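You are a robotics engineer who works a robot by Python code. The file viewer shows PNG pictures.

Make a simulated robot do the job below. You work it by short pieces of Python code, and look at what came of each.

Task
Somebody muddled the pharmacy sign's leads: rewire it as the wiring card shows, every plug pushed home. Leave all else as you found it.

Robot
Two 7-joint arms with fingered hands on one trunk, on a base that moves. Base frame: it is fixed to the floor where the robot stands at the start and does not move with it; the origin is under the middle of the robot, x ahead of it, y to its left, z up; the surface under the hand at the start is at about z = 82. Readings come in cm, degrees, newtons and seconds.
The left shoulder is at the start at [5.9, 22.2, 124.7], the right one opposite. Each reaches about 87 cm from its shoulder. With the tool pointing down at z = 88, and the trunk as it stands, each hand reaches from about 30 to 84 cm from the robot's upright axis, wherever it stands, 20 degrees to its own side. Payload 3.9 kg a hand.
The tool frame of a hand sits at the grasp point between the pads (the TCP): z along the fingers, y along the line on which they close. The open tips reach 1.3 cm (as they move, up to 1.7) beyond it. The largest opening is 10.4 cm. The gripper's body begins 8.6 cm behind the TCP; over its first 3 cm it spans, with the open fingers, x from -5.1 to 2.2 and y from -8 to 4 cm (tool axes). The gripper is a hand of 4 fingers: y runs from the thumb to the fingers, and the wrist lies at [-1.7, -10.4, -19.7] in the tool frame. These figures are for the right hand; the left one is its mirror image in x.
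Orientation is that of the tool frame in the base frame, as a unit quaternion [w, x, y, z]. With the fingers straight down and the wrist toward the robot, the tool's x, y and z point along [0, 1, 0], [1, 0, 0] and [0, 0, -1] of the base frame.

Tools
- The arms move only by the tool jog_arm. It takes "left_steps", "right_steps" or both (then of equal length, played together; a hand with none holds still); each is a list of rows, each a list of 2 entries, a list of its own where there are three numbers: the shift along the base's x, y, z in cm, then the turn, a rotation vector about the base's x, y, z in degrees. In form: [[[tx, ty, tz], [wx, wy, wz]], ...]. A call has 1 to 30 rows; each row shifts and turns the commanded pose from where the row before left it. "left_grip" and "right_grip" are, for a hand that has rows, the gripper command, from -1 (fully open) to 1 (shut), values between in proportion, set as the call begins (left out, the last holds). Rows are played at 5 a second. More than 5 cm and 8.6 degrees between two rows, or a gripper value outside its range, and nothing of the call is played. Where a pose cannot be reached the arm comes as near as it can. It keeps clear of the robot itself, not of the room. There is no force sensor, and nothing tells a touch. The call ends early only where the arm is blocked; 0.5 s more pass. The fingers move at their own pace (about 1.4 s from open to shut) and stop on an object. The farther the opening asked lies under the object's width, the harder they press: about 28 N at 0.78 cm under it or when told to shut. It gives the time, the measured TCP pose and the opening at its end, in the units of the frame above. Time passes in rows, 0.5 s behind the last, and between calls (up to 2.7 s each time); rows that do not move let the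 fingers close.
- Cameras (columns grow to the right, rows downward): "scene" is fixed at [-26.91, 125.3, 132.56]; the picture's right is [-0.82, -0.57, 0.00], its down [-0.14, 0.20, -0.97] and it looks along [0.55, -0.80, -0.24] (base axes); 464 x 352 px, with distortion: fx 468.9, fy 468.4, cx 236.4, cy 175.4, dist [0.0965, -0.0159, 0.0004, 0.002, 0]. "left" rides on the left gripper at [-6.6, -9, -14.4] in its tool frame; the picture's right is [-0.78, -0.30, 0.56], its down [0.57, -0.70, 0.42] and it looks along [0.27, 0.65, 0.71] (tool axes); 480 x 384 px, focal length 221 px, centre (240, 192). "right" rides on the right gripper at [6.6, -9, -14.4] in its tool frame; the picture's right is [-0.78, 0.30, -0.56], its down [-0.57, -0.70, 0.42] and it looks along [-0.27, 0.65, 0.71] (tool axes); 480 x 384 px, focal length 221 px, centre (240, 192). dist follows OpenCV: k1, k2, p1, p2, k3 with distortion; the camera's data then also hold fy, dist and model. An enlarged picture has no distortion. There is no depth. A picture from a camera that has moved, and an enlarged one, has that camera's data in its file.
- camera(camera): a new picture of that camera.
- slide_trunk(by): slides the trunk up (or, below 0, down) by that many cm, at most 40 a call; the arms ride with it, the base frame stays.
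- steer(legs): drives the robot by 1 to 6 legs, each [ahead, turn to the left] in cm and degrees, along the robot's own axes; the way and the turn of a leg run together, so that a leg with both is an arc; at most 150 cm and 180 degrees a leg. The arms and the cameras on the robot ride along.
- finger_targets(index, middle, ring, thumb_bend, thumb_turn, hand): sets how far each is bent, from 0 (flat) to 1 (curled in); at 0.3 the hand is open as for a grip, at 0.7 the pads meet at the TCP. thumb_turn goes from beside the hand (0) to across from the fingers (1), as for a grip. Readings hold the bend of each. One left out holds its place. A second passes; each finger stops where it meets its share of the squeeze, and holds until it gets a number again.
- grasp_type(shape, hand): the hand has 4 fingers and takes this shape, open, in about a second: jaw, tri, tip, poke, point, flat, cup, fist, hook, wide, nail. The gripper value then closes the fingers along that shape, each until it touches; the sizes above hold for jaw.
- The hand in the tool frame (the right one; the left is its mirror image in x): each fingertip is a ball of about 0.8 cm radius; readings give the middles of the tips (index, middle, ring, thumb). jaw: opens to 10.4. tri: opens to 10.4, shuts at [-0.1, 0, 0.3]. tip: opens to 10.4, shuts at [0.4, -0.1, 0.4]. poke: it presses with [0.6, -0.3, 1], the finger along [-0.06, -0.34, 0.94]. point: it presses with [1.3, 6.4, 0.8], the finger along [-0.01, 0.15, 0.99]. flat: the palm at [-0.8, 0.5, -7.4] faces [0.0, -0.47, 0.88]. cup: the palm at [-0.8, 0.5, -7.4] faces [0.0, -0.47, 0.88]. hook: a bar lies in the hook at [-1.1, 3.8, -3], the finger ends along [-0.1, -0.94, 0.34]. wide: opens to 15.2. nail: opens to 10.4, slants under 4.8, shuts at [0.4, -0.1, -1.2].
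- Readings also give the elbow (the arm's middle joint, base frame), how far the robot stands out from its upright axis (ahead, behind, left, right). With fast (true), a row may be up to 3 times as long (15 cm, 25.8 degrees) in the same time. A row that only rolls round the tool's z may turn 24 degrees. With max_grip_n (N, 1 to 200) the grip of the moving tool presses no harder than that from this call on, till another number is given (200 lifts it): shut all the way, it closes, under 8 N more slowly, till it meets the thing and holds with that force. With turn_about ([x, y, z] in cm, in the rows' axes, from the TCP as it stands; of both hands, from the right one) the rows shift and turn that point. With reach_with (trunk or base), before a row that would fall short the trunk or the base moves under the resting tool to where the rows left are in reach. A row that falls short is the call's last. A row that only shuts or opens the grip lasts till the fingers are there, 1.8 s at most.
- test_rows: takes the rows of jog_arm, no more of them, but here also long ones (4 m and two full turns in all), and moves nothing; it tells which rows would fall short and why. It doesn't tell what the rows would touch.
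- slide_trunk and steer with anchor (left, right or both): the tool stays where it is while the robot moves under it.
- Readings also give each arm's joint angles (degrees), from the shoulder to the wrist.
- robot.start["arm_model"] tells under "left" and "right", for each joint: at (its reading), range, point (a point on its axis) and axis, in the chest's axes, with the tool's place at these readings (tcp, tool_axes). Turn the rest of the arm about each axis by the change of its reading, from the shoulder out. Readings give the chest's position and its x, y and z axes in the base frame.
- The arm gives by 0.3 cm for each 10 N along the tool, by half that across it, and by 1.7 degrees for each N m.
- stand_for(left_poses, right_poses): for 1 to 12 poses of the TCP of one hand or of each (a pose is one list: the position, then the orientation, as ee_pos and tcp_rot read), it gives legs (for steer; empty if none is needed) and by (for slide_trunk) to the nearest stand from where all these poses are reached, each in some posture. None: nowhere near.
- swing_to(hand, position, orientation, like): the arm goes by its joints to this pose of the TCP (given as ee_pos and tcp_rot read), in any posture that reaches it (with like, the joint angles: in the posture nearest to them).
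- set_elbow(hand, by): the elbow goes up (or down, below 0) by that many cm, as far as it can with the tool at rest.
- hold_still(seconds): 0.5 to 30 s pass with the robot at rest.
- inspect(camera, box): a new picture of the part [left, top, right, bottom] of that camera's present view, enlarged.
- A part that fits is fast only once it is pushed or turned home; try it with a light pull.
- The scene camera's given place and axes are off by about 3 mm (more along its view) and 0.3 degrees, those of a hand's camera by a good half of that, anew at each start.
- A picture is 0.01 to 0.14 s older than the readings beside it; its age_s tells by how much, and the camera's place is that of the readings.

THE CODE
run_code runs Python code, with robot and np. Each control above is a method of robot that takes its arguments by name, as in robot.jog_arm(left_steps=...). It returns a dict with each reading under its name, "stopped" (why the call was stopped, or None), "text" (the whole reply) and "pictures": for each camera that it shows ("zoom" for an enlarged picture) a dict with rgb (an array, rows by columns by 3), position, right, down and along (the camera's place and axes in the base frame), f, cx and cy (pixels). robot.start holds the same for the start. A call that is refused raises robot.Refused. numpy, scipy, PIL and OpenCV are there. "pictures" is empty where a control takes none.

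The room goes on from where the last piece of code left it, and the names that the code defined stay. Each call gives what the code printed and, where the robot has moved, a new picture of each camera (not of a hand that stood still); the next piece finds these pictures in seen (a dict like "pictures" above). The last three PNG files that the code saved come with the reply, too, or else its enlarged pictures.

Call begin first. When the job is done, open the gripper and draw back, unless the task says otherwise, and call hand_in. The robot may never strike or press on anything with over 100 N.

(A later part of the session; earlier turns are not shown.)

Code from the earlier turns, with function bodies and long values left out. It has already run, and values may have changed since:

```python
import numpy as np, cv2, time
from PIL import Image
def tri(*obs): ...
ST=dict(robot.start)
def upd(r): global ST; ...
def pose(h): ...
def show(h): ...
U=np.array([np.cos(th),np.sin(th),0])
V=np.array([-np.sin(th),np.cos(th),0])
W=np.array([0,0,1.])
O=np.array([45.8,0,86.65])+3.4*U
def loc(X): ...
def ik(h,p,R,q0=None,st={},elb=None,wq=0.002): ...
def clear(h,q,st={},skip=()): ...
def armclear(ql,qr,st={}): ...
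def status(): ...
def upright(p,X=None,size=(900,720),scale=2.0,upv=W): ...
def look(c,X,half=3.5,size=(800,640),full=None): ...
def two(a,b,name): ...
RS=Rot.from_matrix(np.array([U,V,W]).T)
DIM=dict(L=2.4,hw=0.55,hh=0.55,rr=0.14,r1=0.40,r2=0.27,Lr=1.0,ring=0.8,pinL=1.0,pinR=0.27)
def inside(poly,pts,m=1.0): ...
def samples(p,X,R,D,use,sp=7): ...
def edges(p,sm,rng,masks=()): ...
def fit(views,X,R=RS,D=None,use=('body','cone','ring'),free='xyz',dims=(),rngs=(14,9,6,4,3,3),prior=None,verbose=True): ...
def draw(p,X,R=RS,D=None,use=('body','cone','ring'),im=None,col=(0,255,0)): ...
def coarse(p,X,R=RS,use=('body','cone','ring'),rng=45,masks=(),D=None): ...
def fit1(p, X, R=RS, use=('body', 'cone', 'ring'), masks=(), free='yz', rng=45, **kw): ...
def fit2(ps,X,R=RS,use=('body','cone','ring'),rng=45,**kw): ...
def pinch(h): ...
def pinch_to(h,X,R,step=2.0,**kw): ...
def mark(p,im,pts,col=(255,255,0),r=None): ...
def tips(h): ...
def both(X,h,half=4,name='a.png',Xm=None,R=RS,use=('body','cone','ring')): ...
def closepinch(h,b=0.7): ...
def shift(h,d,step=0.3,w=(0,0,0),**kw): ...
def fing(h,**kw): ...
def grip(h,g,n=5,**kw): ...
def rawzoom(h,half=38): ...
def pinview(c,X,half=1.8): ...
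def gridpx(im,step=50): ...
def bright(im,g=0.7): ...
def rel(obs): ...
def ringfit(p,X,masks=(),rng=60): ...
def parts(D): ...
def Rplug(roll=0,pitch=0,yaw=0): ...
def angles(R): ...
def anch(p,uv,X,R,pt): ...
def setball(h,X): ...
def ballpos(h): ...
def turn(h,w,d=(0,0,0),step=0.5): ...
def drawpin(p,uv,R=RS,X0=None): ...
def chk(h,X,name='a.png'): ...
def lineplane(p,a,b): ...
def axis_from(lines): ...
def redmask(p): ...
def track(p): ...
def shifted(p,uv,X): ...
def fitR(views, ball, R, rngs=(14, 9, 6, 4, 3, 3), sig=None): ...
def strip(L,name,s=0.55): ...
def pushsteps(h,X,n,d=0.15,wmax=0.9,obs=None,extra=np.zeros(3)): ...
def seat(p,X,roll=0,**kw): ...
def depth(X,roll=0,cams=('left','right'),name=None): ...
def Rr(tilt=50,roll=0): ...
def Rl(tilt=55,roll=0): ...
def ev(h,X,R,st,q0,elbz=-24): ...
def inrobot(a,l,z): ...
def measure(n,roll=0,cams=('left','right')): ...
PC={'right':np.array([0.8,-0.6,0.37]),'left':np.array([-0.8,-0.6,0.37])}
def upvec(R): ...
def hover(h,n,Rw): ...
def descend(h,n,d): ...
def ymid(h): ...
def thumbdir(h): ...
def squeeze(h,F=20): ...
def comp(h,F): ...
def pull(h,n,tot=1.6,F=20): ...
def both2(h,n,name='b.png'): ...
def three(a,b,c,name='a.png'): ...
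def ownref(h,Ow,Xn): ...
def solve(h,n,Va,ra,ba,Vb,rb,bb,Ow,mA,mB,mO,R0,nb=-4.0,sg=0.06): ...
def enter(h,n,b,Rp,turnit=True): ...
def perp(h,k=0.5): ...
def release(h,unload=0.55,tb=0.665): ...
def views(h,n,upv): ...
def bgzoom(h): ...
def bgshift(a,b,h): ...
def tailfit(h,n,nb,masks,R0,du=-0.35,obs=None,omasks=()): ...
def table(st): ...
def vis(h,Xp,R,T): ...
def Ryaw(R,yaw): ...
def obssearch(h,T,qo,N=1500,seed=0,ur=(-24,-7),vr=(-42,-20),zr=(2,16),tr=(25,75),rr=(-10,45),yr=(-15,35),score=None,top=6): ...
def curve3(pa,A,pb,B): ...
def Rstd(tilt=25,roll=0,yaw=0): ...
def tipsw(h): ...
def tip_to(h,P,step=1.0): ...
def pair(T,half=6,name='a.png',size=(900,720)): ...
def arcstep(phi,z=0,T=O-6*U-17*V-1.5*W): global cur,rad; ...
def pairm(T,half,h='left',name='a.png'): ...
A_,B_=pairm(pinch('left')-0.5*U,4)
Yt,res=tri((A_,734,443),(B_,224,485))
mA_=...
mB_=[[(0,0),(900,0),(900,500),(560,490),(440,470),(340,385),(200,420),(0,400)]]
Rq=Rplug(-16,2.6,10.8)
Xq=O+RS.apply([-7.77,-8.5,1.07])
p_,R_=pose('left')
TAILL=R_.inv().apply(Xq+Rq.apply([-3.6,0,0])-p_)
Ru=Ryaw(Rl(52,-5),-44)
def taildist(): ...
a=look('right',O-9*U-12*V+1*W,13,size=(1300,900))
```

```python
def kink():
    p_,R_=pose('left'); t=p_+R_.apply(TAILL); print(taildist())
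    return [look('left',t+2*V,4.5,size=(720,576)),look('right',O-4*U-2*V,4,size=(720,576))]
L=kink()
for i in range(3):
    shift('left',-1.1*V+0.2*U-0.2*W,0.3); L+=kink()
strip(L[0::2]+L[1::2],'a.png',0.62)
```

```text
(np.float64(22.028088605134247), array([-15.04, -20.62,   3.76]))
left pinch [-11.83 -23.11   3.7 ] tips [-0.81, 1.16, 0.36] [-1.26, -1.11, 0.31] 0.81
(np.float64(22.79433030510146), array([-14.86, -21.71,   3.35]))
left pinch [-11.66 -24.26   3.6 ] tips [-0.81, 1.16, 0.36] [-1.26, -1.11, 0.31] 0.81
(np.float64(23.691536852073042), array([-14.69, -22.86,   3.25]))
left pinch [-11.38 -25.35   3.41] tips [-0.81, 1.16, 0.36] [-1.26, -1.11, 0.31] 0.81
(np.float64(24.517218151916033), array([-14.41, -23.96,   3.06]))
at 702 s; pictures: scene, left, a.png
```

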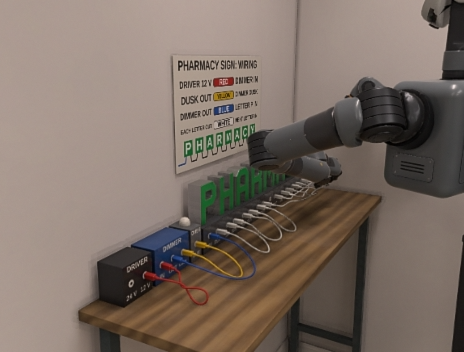

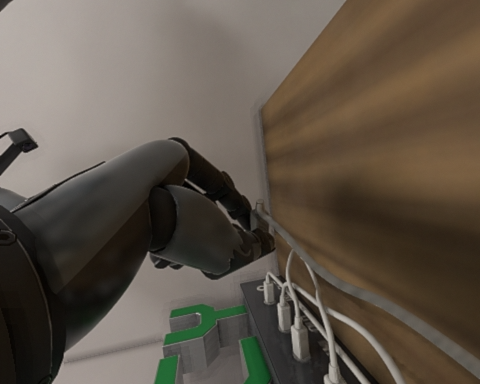

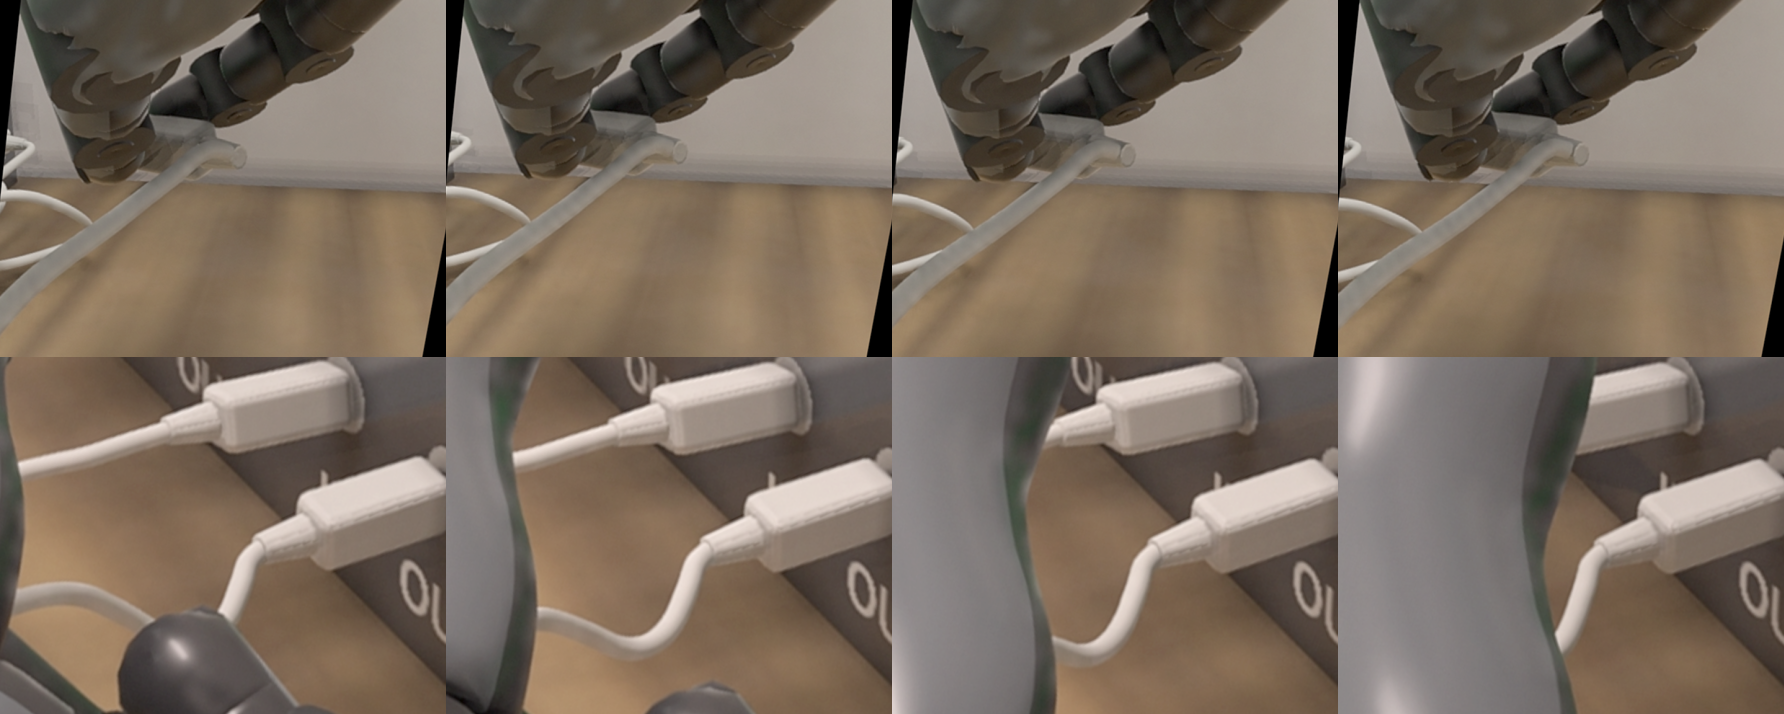

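```python
def kink():
    p_,R_=pose('left'); t=p_+R_.apply(TAILL); print(taildist())
    return [look('left',t+1*V,3.5,size=(720,576)),look('right',O-2*U-2*V,4,size=(720,576))]
L=[]
for i in range(3):
    shift('left',-0.65*V+0.15*U-0.15*W,0.22); L+=kink()
strip(L[0::2]+L[1::2][:1]+L[1::2],'a.png',0.62)
```

```text
left pinch [-11.4  -26.08   3.1 ] tips [-0.81, 1.16, 0.36] [-1.26, -1.11, 0.31] 0.81
(np.float64(25.141823387860015), array([-14.43, -24.69,   2.75]))
left pinch [-11.03 -26.82   3.04] tips [-0.81, 1.16, 0.36] [-1.26, -1.11, 0.31] 0.81
(np.float64(25.650565215068784), array([-14.06, -25.43,   2.69]))
left pinch [-10.9  -27.28   2.8 ] tips [-0.81, 1.16, 0.36] [-1.26, -1.11, 0.31] 0.81
(np.float64(25.989126999821725), array([-13.93, -25.89,   2.45]))
at 706 s; pictures: scene, left, a.png
```

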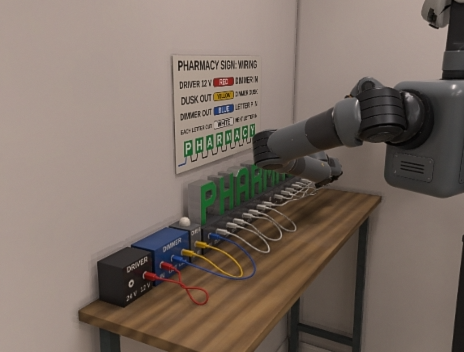

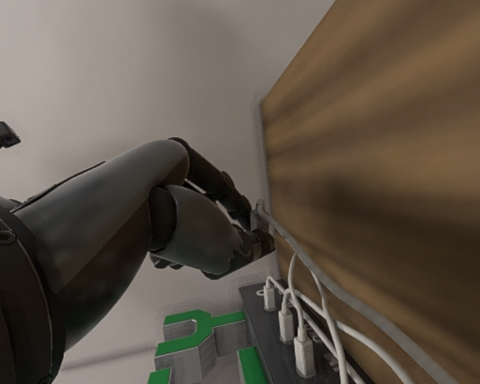

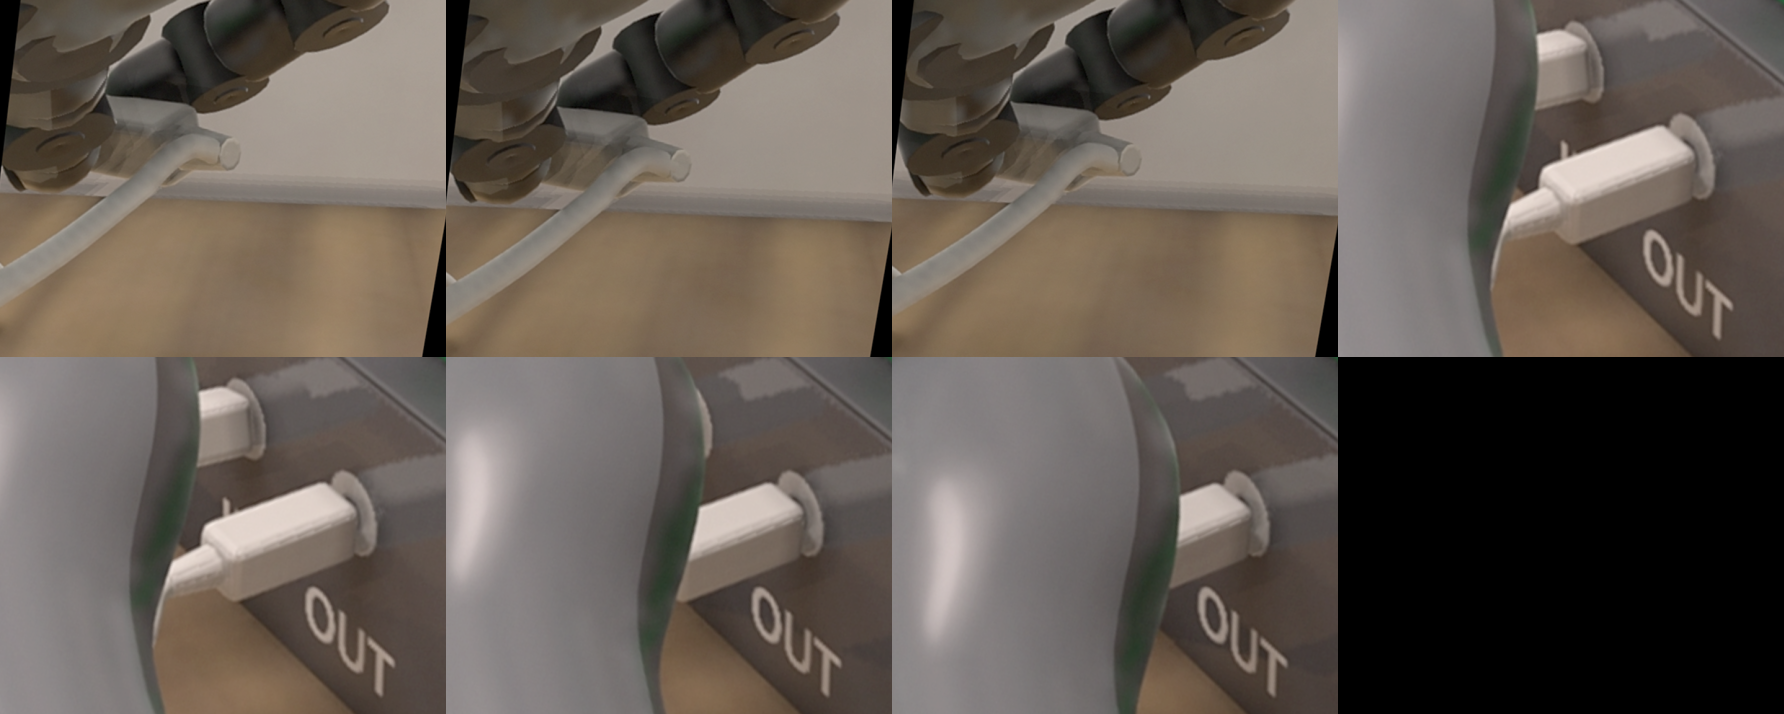

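```python
L=[]
for i in range(3):
    shift('left',-0.7*V+0.1*U-0.05*W,0.24); L+=kink()
status()
strip(L[0::2]+L[1::2][-1:],'a.png',0.62)
```

```text
left pinch [-10.87 -28.08   2.91] tips [-0.77, 1.03, 0.33] [-1.26, -1.11, 0.31] 0.81
(np.float64(26.713726828450106), array([-13.89, -26.68,   2.57]))
left pinch [-10.72 -28.68   2.76] tips [-0.77, 1.03, 0.33] [-1.26, -1.11, 0.31] 0.81
(np.float64(27.195944157966046), array([-13.75, -27.28,   2.42]))
left pinch [-10.67 -29.41   2.83] tips [-0.78, 0.93, 0.3] [-1.05, -1.21, 0.29] 0.81
(np.float64(27.86011771383449), array([-13.7 , -28.  ,   2.49]))
clear L (6.7, 'table', 'tips') R (5.7, 'side', 'cam') arms (6.6, 'knuck', 'knuck')
at 709 s; pictures: scene, left, a.png
```

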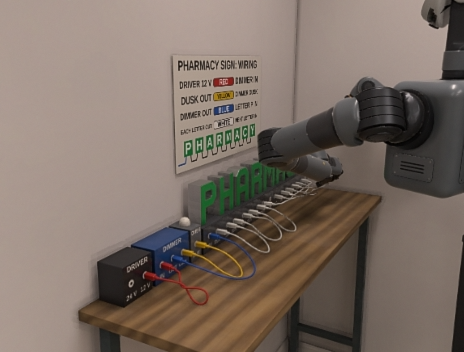

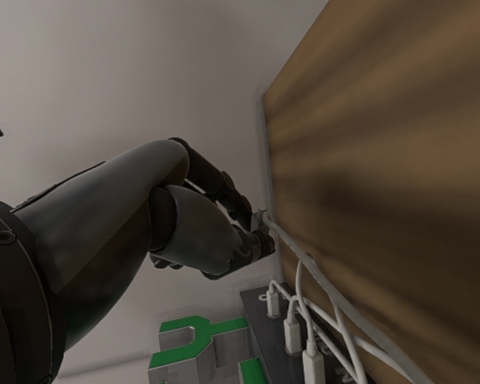

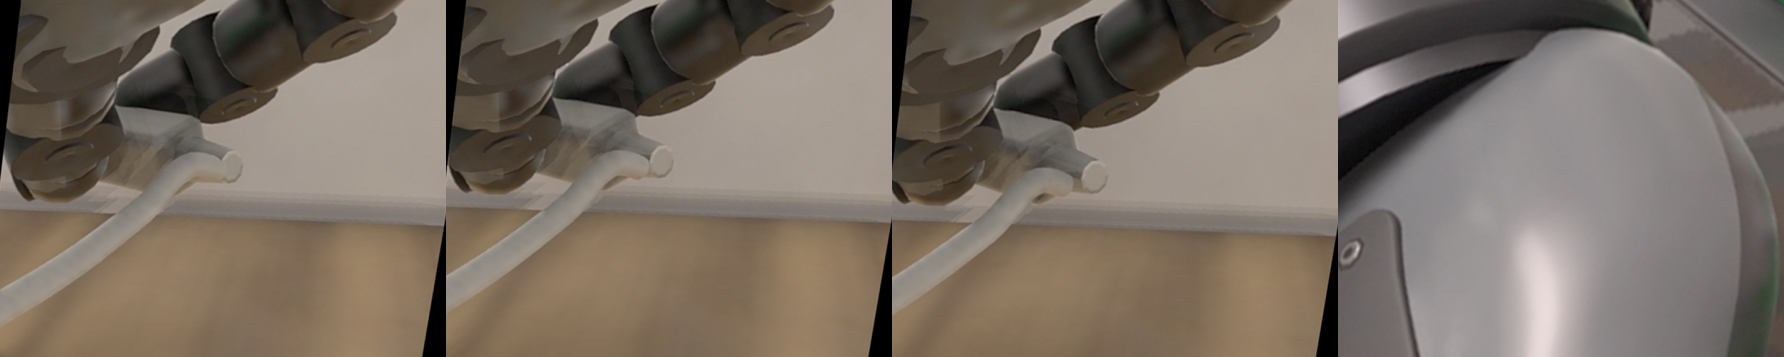

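```python
Ru=Ryaw(Rl(52,0),-52)
pinch_to('left',O-14*U-24.5*V+2*W,Ru,step=0.7); status(); print(taildist())
pinch_to('left',O-15.5*U-23*V-1.5*W,Ru,step=0.7); status(); show('left'); print(taildist())
A_,B_=pairm(pinch('left')-1*W,5)
```

```text
clear L (6.0, 'table', 'tips') R (5.7, 'side', 'cam') arms (10.1, 'knuck', 'knuck')
(np.float64(24.420322068010634), array([-16.77, -22.72,   1.51]))
clear L (2.4, 'table', 'tips') R (5.6, 'side', 'cam') arms (14.2, 'knuck', 'knuck')
left [ 35.8  -24.73  85.87] axes [[0.424, -0.446, 0.788], [-0.724, -0.69, -0.001], [0.544, -0.57, -0.616]] w 0.81 j [61.8, 33.7, -92.0, 96.1, 12.0, -10.2, -8.1] elb [32.15, 26.32, 109.69]
(np.float64(24.06685716862371), array([-18.16, -21.32,  -2.08]))
at 713 s; pictures: scene, left, a.png
```

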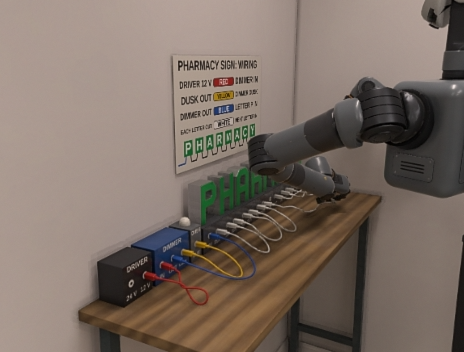

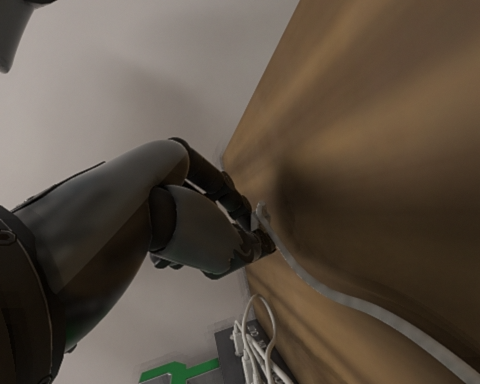

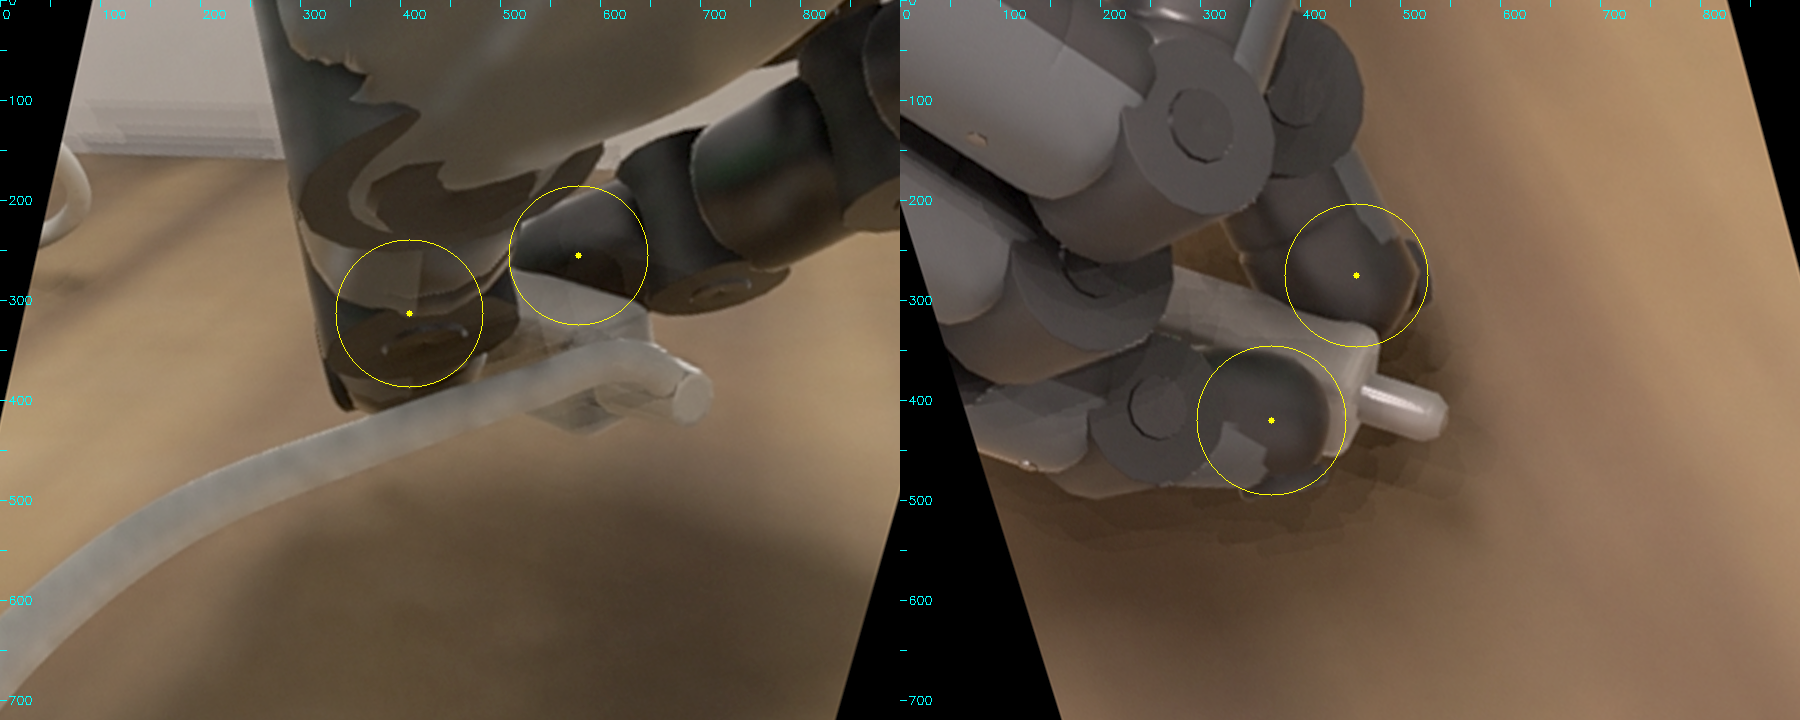

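```python
shift('left',(O[2]-3.62-pinch('left')[2])*W,0.35)
fing('left',index=0.635,thumb_bend=0.6); fing('left',thumb_bend=0.585,thumb_turn=0.93)
A_,B_=pairm(pinch('left')-1*W+Ryaw(RS,-45).apply([-1,0,0]),4.5)
```

```text
left pinch [-15.34 -22.95  -3.45] tips [-0.84, 1.02, 0.29] [-1.13, -1.25, 0.43] 0.74
{'index': 0.635, 'thumb_bend': 0.6} [0.63, 0.95, 0.97, 0.64, 0.95] [-0.75, 1.63, 0.44] [-0.83, -2.0, 0.37] 2.26 pinch [-15.37 -23.09  -3.61]
{'thumb_bend': 0.585, 'thumb_turn': 0.93} [0.63, 0.95, 0.97, 0.45, 0.97] [-0.75, 1.63, 0.44] [-0.36, -4.25, 0.32] 4.42 pinch [-15.37 -23.11  -3.7 ]
at 717 s; pictures: scene, left, a.png
```

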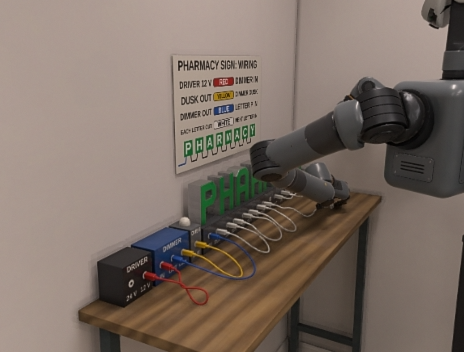

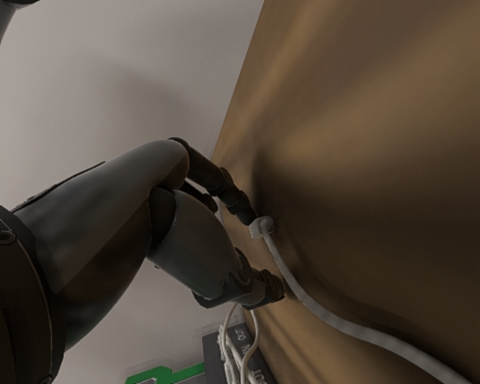

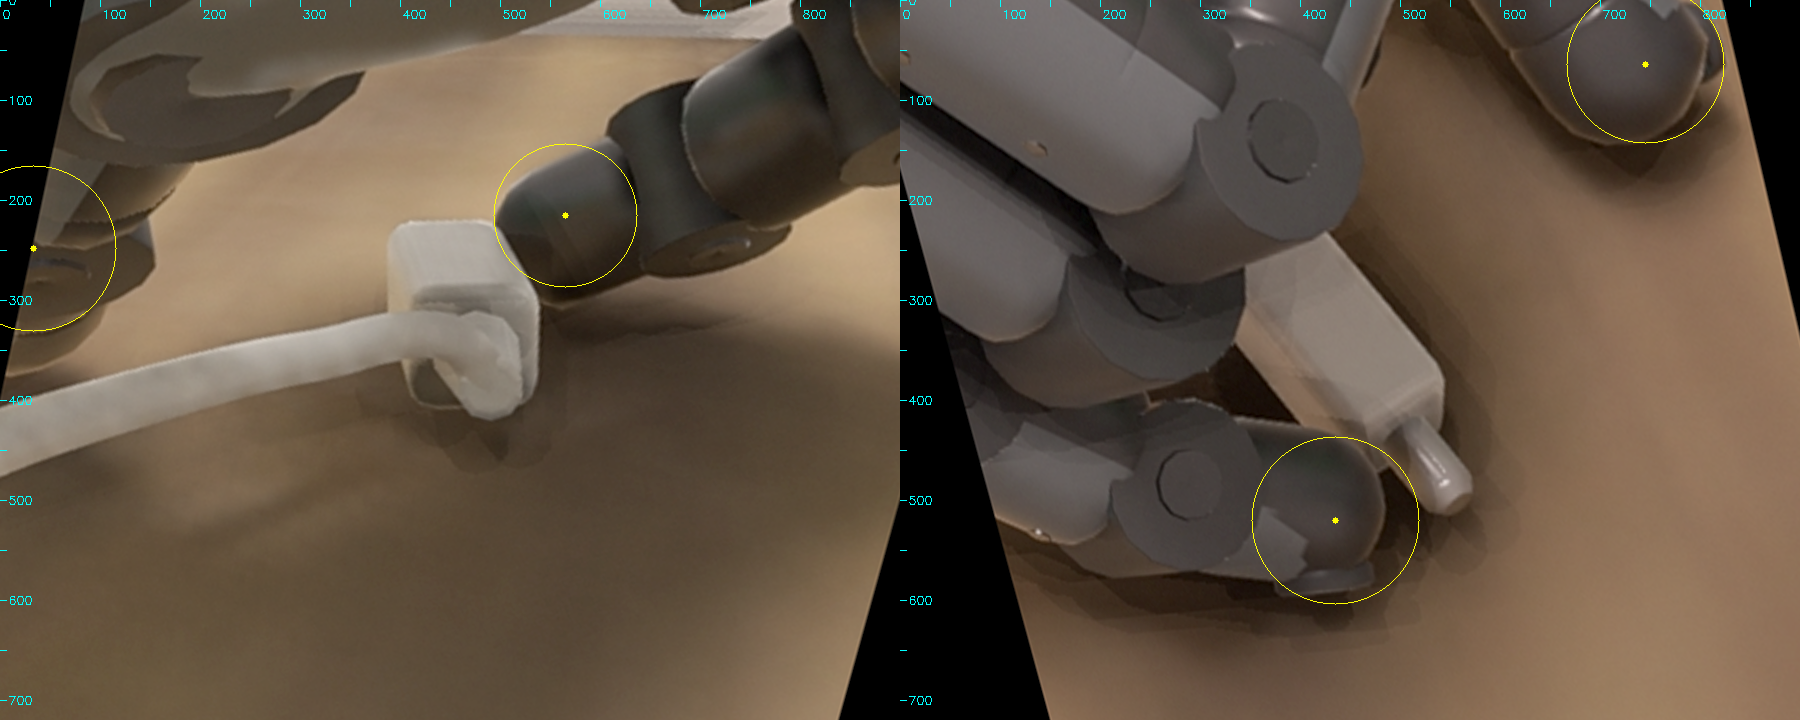

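```python
T=pinch('left')-0.4*W
shift('left',3.5*W+0.5*Ryaw(RS,-52).apply([1,-1,0]),0.5)
pinch_to('left',O-17*U-14*V+4*W,Ryaw(Rl(52,0),-40),step=1.5); status()
upd(robot.hold_still(seconds=0.5))
A_,B_=pair(T+1.5*V,5.5)
```

```text
left pinch [-15.6  -23.62  -0.2 ] tips [-0.75, 1.63, 0.44] [-0.63, -4.36, 0.29] 4.49
clear L (8.2, 'table', 'tips') R (5.9, 'side', 'cam') arms (15.4, 'curl', 'knuck')
at 722 s; pictures: scene, left, a.png
```

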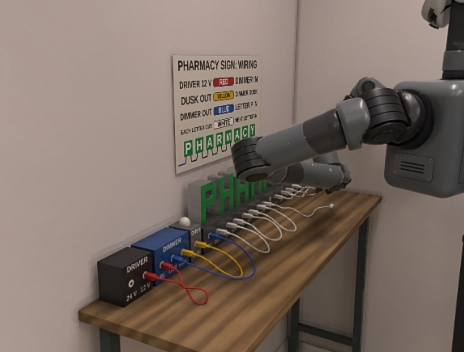

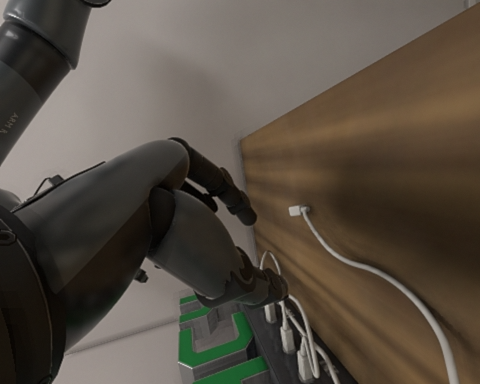

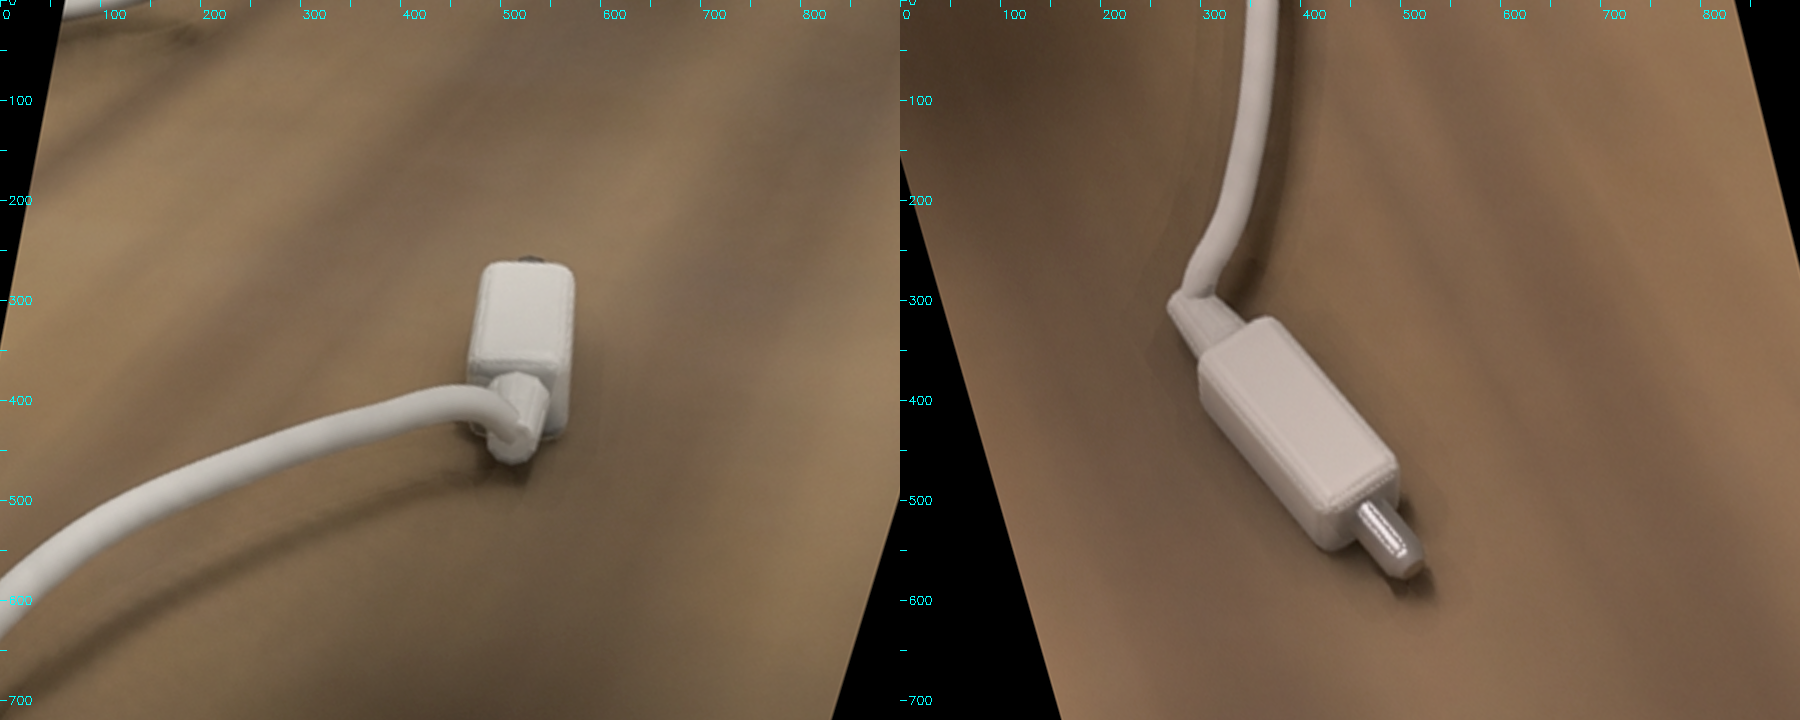

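```python
Yb,res=tri((A_,530,280),(B_,503,556)); print('ball',loc(Yb),res)
Yt,res=tri((A_,511,441),(B_,281,305)); print('tail',loc(Yt),res)
ax=(Yb-Yt)/np.linalg.norm(Yb-Yt); yaw=np.degrees(np.arctan2(ax@V,ax@U)); print('yaw',yaw,np.linalg.norm(Yb-Yt))
Rq=Rplug(0,0,yaw); Xq=Yb-Rq.apply([DIM['pinL'],0,0])
Xq,Rq,_=fit([(A_,[[(0,560),(440,370),(510,400),(500,440),(0,700)]]),(B_,[[(320,0),(400,0),(370,200),(320,300),(278,290)]])],Xq,Rq,use=('body','cone','pin'),free='xyzrpw',rngs=(10,7,5,3,3))
print(angles(Rq)); yaw=angles(Rq)['yaw']
c_=curve3(A_,[(100,527),(200,480),(300,442),(400,413),(460,402)],B_,[(363,0),(357,100),(340,190),(315,245),(297,288)])
print([Rq.inv().apply(c-Xq).round(1).tolist() for c in c_])
two(draw(A_,Xq,Rq,use=('body','cone','pin'),im=bright(A_['rgb'])),draw(B_,Xq,Rq,use=('body','cone','pin'),im=bright(B_['rgb'])),'a.png')
G=Xq+Rq.apply([-1.45,0,0]); G[2]=O[2]-3.8
for y_ in (yaw,yaw+8):
    Rg=Ryaw(Rl(52,0),y_); q,e,pts=ik('left',G-Rg.apply(PC['left']),Rg); print(q.round(0),round(e,2),pts[3].round(0),clear('left',q,skip=('tips',)),armclear(q,ST['right_joint angles']))
```

```text
ball [-15.72 -24.29  -4.2 ] [0.1 0.1]
tail [-16.81 -19.96  -4.17] [0.17 0.17]
yaw -75.86419058664912 4.462530340673384
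fit loc [-16.06 -23.52  -4.1 ] rot [  0.5   1.5 -76. ] n 135 med 0.26 {}
{'yaw': np.float64(-76.0), 'pitch_down': np.float64(1.4)}
(100, 527) [-13.89 -15.99  -3.72] [0.48 0.48]
(200, 480) [-14.4  -16.56  -3.23] [0.11 0.11]
(300, 442) [-14.98 -17.65  -3.2 ] [0. 0.]
(400, 413) [-15.67 -18.89  -3.38] [0. 0.]
(460, 402) [-16.17 -19.51  -3.48] [0. 0.]
[[-6.8, 3.9, 0.2], [-6.4, 3.3, 0.7], [-5.5, 2.5, 0.8], [-4.4, 1.5, 0.6], [-3.9, 0.9, 0.5]]
[  72.   32. -105.   81.    3.   24.   -2.] 0.0 [ 33.  24. 114.] (2.3, 'table', 'cam') (16.7, 'palm', 'knuck')
[  69.   33. -102.   87.    6.   13.   -4.] 0.0 [ 33.  25. 113.] (2.3, 'table', 'cam') (16.8, 'palm', 'knuck')
at 722 s; pictures: a.png
```

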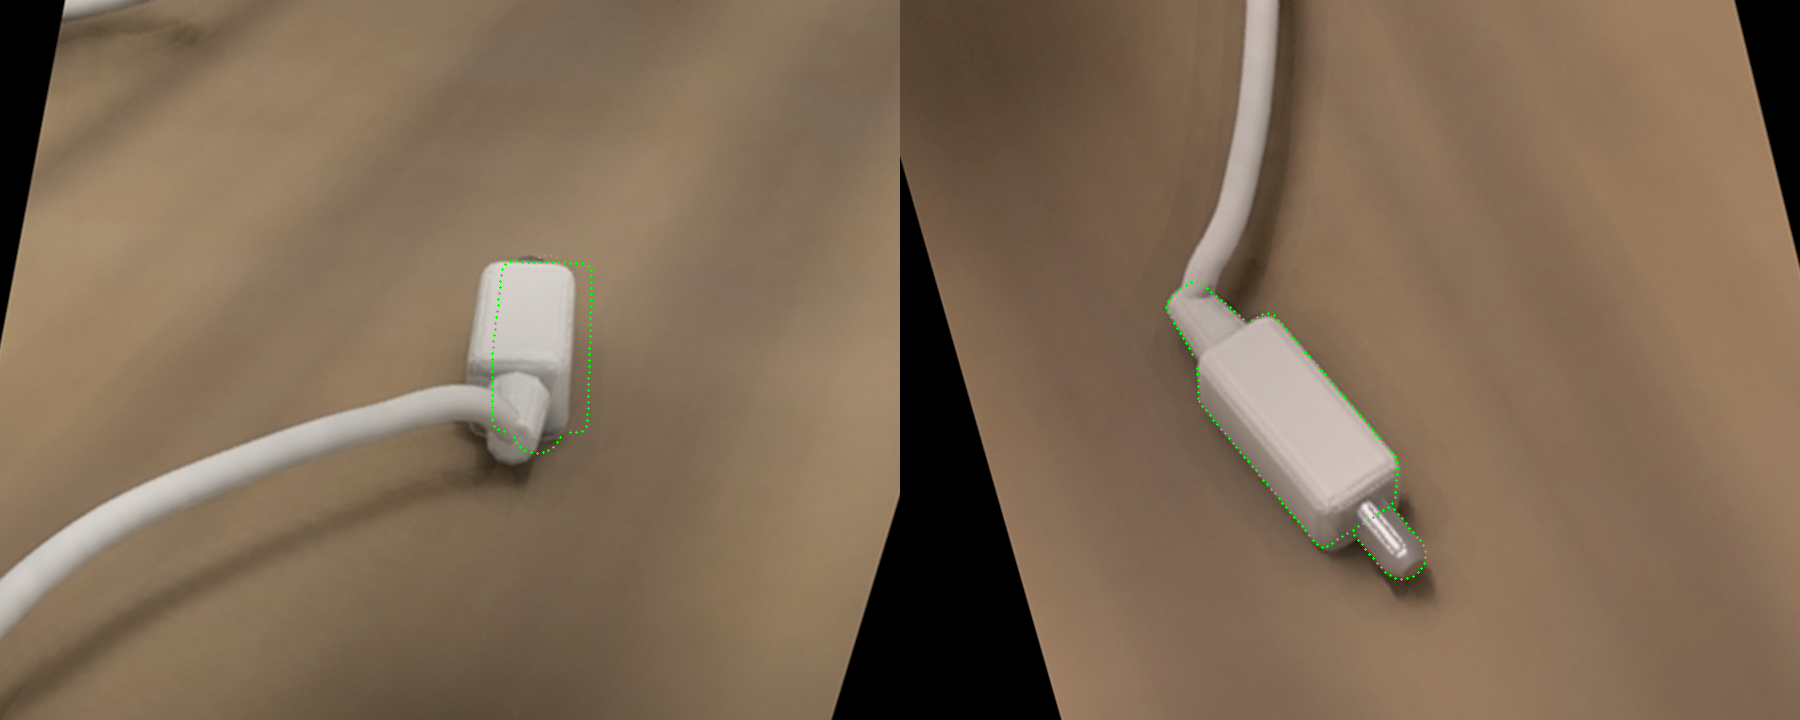

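```python
fing('left',index=0.635,thumb_bend=0.585,thumb_turn=0.93)
Rg=Ryaw(Rl(53,0),-74)
pinch_to('left',G+6*W+2*V,Rg,step=1.2); status()
pinch_to('left',G+2.3*W,Rg,step=0.8); status(); show('left'); print(ST['left_fingertips'])
upd(robot.hold_still(seconds=0.5))
A_,B_=pairm(G+0.8*W,4)
```

```text
{'index': 0.635, 'thumb_bend': 0.585, 'thumb_turn': 0.93} [0.63, 0.95, 0.97, 0.59, 0.94] [-0.75, 1.63, 0.44] [-0.92, -2.61, 0.43] 2.78 pinch [-17.06 -14.33   3.98]
clear L (6.3, 'table', 'tips') R (5.7, 'side', 'cam') arms (14.0, 'knuck', 'knuck')
clear L (2.9, 'table', 'tips') R (5.8, 'side', 'cam') arms (14.9, 'palm', 'knuck')
left [ 34.76 -23.7   86.41] axes [[0.217, -0.558, 0.801], [-0.932, -0.362, -0.0], [0.29, -0.747, -0.598]] w 2.77 j [78.2, 34.4, -109.0, 88.9, 18.7, 19.8, -12.4] elb [34.42, 24.03, 117.2]
[[-0.75, 1.63, 0.44], [1.01, -1.1, -4.79], [2.89, -1.17, -5.68], [-0.92, -2.61, 0.43]]
at 726 s; pictures: scene, left, a.png
```

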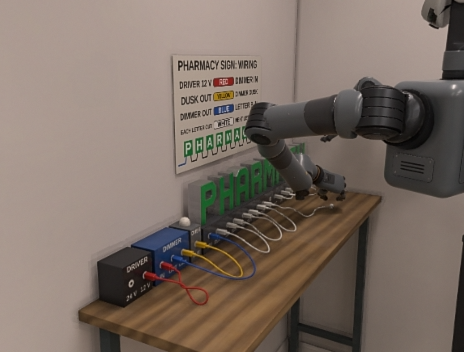

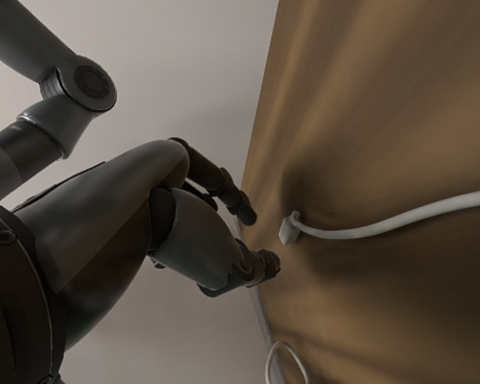

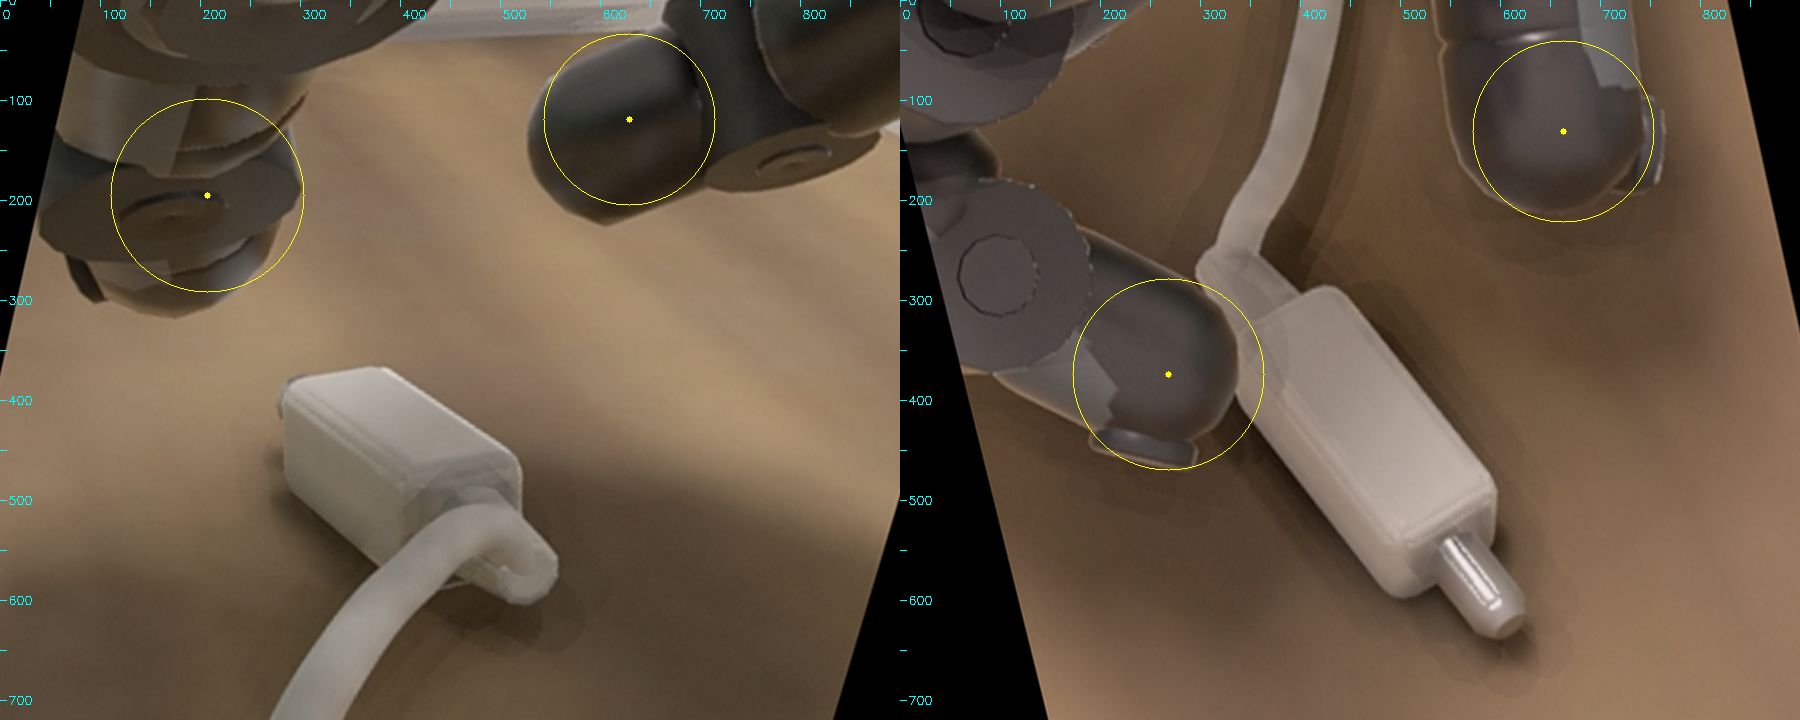

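```python
shift('left',-2.2*W,0.4); upd(robot.hold_still(seconds=0.5)); status()
A_,B_=pairm(G+0.3*W,3.5)
```

```text
left pinch [-16.22 -22.18  -3.45] tips [-0.75, 1.63, 0.44] [-0.92, -2.61, 0.43] 2.77
clear L (0.6, 'table', 'tips') R (5.8, 'side', 'cam') arms (16.6, 'palm', 'knuck')
at 728 s; pictures: scene, left, a.png
```

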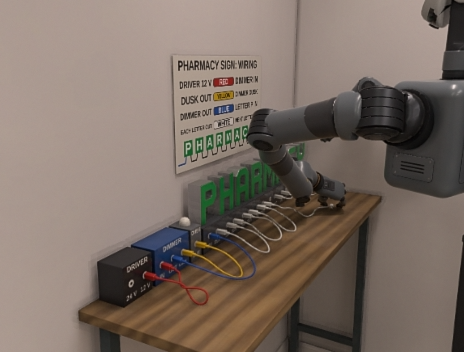

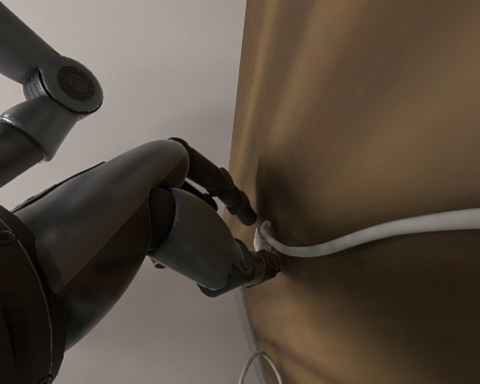

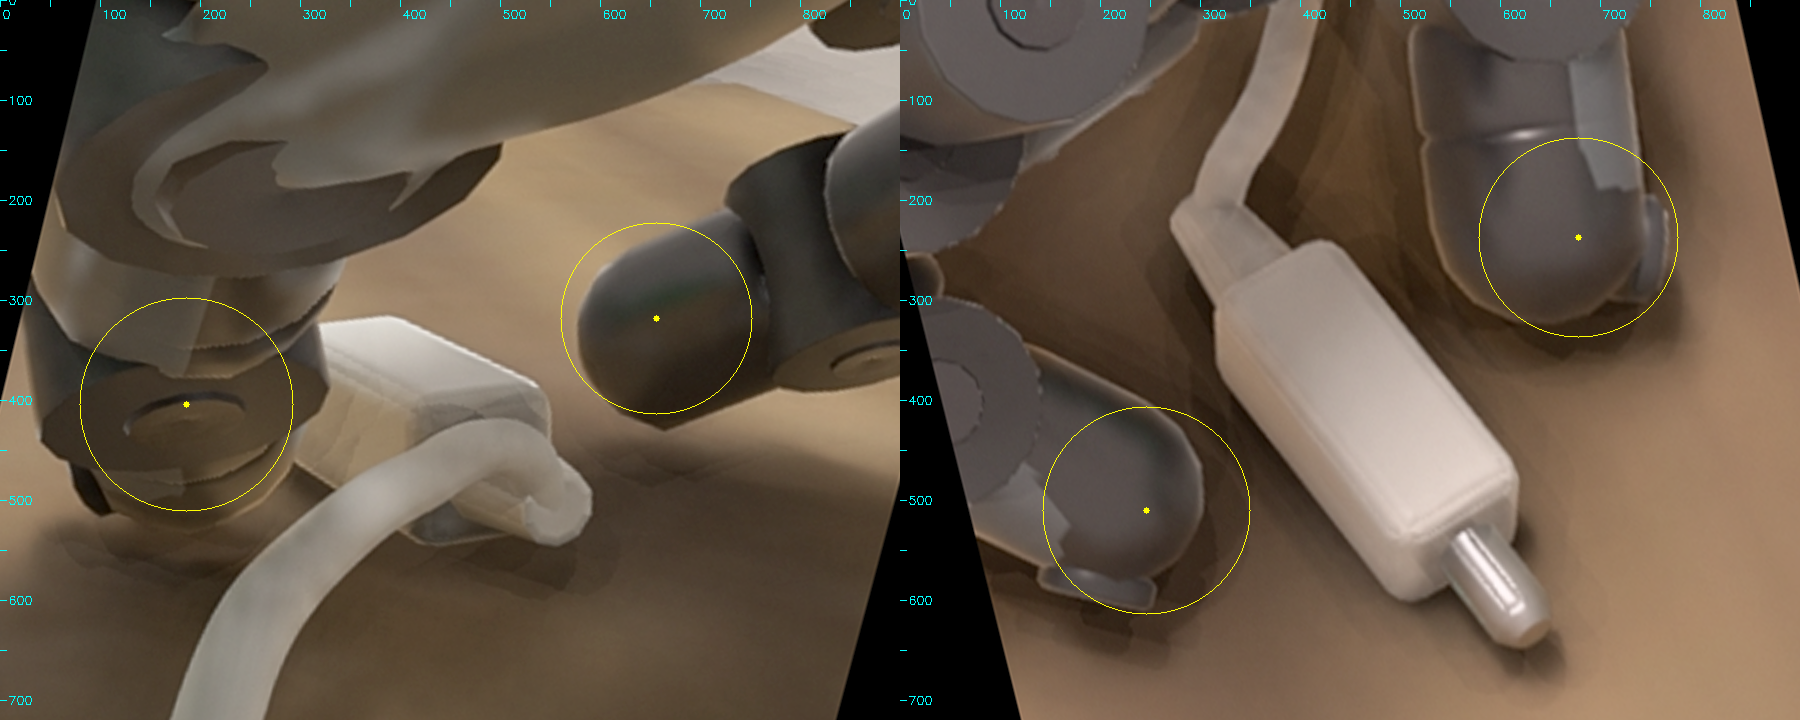

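```python
shift('left',-0.3*W+Rq.apply([0.1,0.2,0]),0.12)
fing('left',index=0.68,thumb_bend=0.65)
fing('left',index=0.85,thumb_bend=0.9); I2=pairm(G+0.3*W,3.5)
```

```text
left pinch [-16.01 -22.35  -3.67] tips [-0.75, 1.63, 0.44] [-0.95, -2.46, 0.25] 2.7
{'index': 0.68, 'thumb_bend': 0.65} [0.71, 0.95, 0.97, 0.6, 0.94] [-0.63, 0.6, 0.21] [-1.03, -2.33, 0.08] 1.32 pinch [-16.05 -22.27  -3.68]
{'index': 0.85, 'thumb_bend': 0.9} [0.72, 0.95, 0.97, 0.67, 0.95] [-0.73, 0.24, -0.05] [-0.93, -2.02, 0.43] 0.76 pinch [-16.05 -22.27  -3.65]
at 732 s; pictures: scene, left, a.png
```

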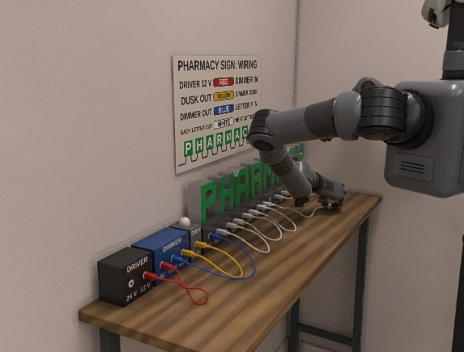

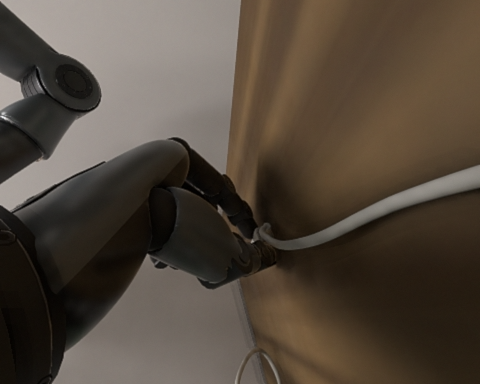

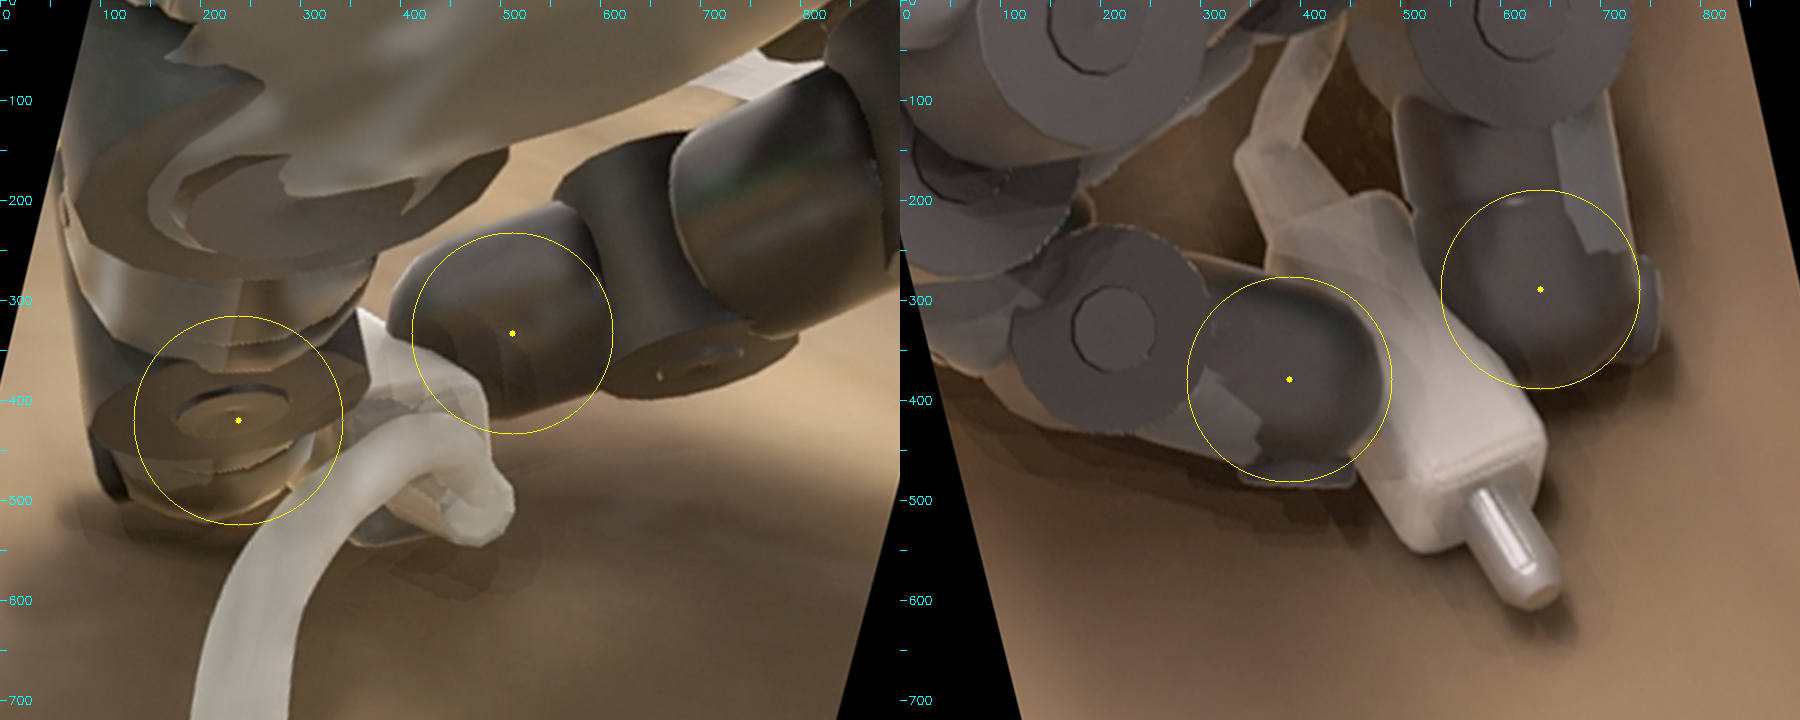

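```python
shift('left',0.2*W,0.1); r=upd(robot.hold_still(seconds=1.5)); print(r['left_fingertips'],r['left_width'])
I2=pairm(G+0.3*W,3.5)
```

```text
left pinch [-16.09 -22.33  -3.55] tips [-0.73, 0.24, -0.05] [-1.0, -1.97, 0.4] 0.76
[[-0.73, 0.24, -0.05], [1.01, -1.1, -4.79], [2.89, -1.17, -5.68], [-1.0, -1.97, 0.4]] 0.76
at 734 s; pictures: scene, a.png
```

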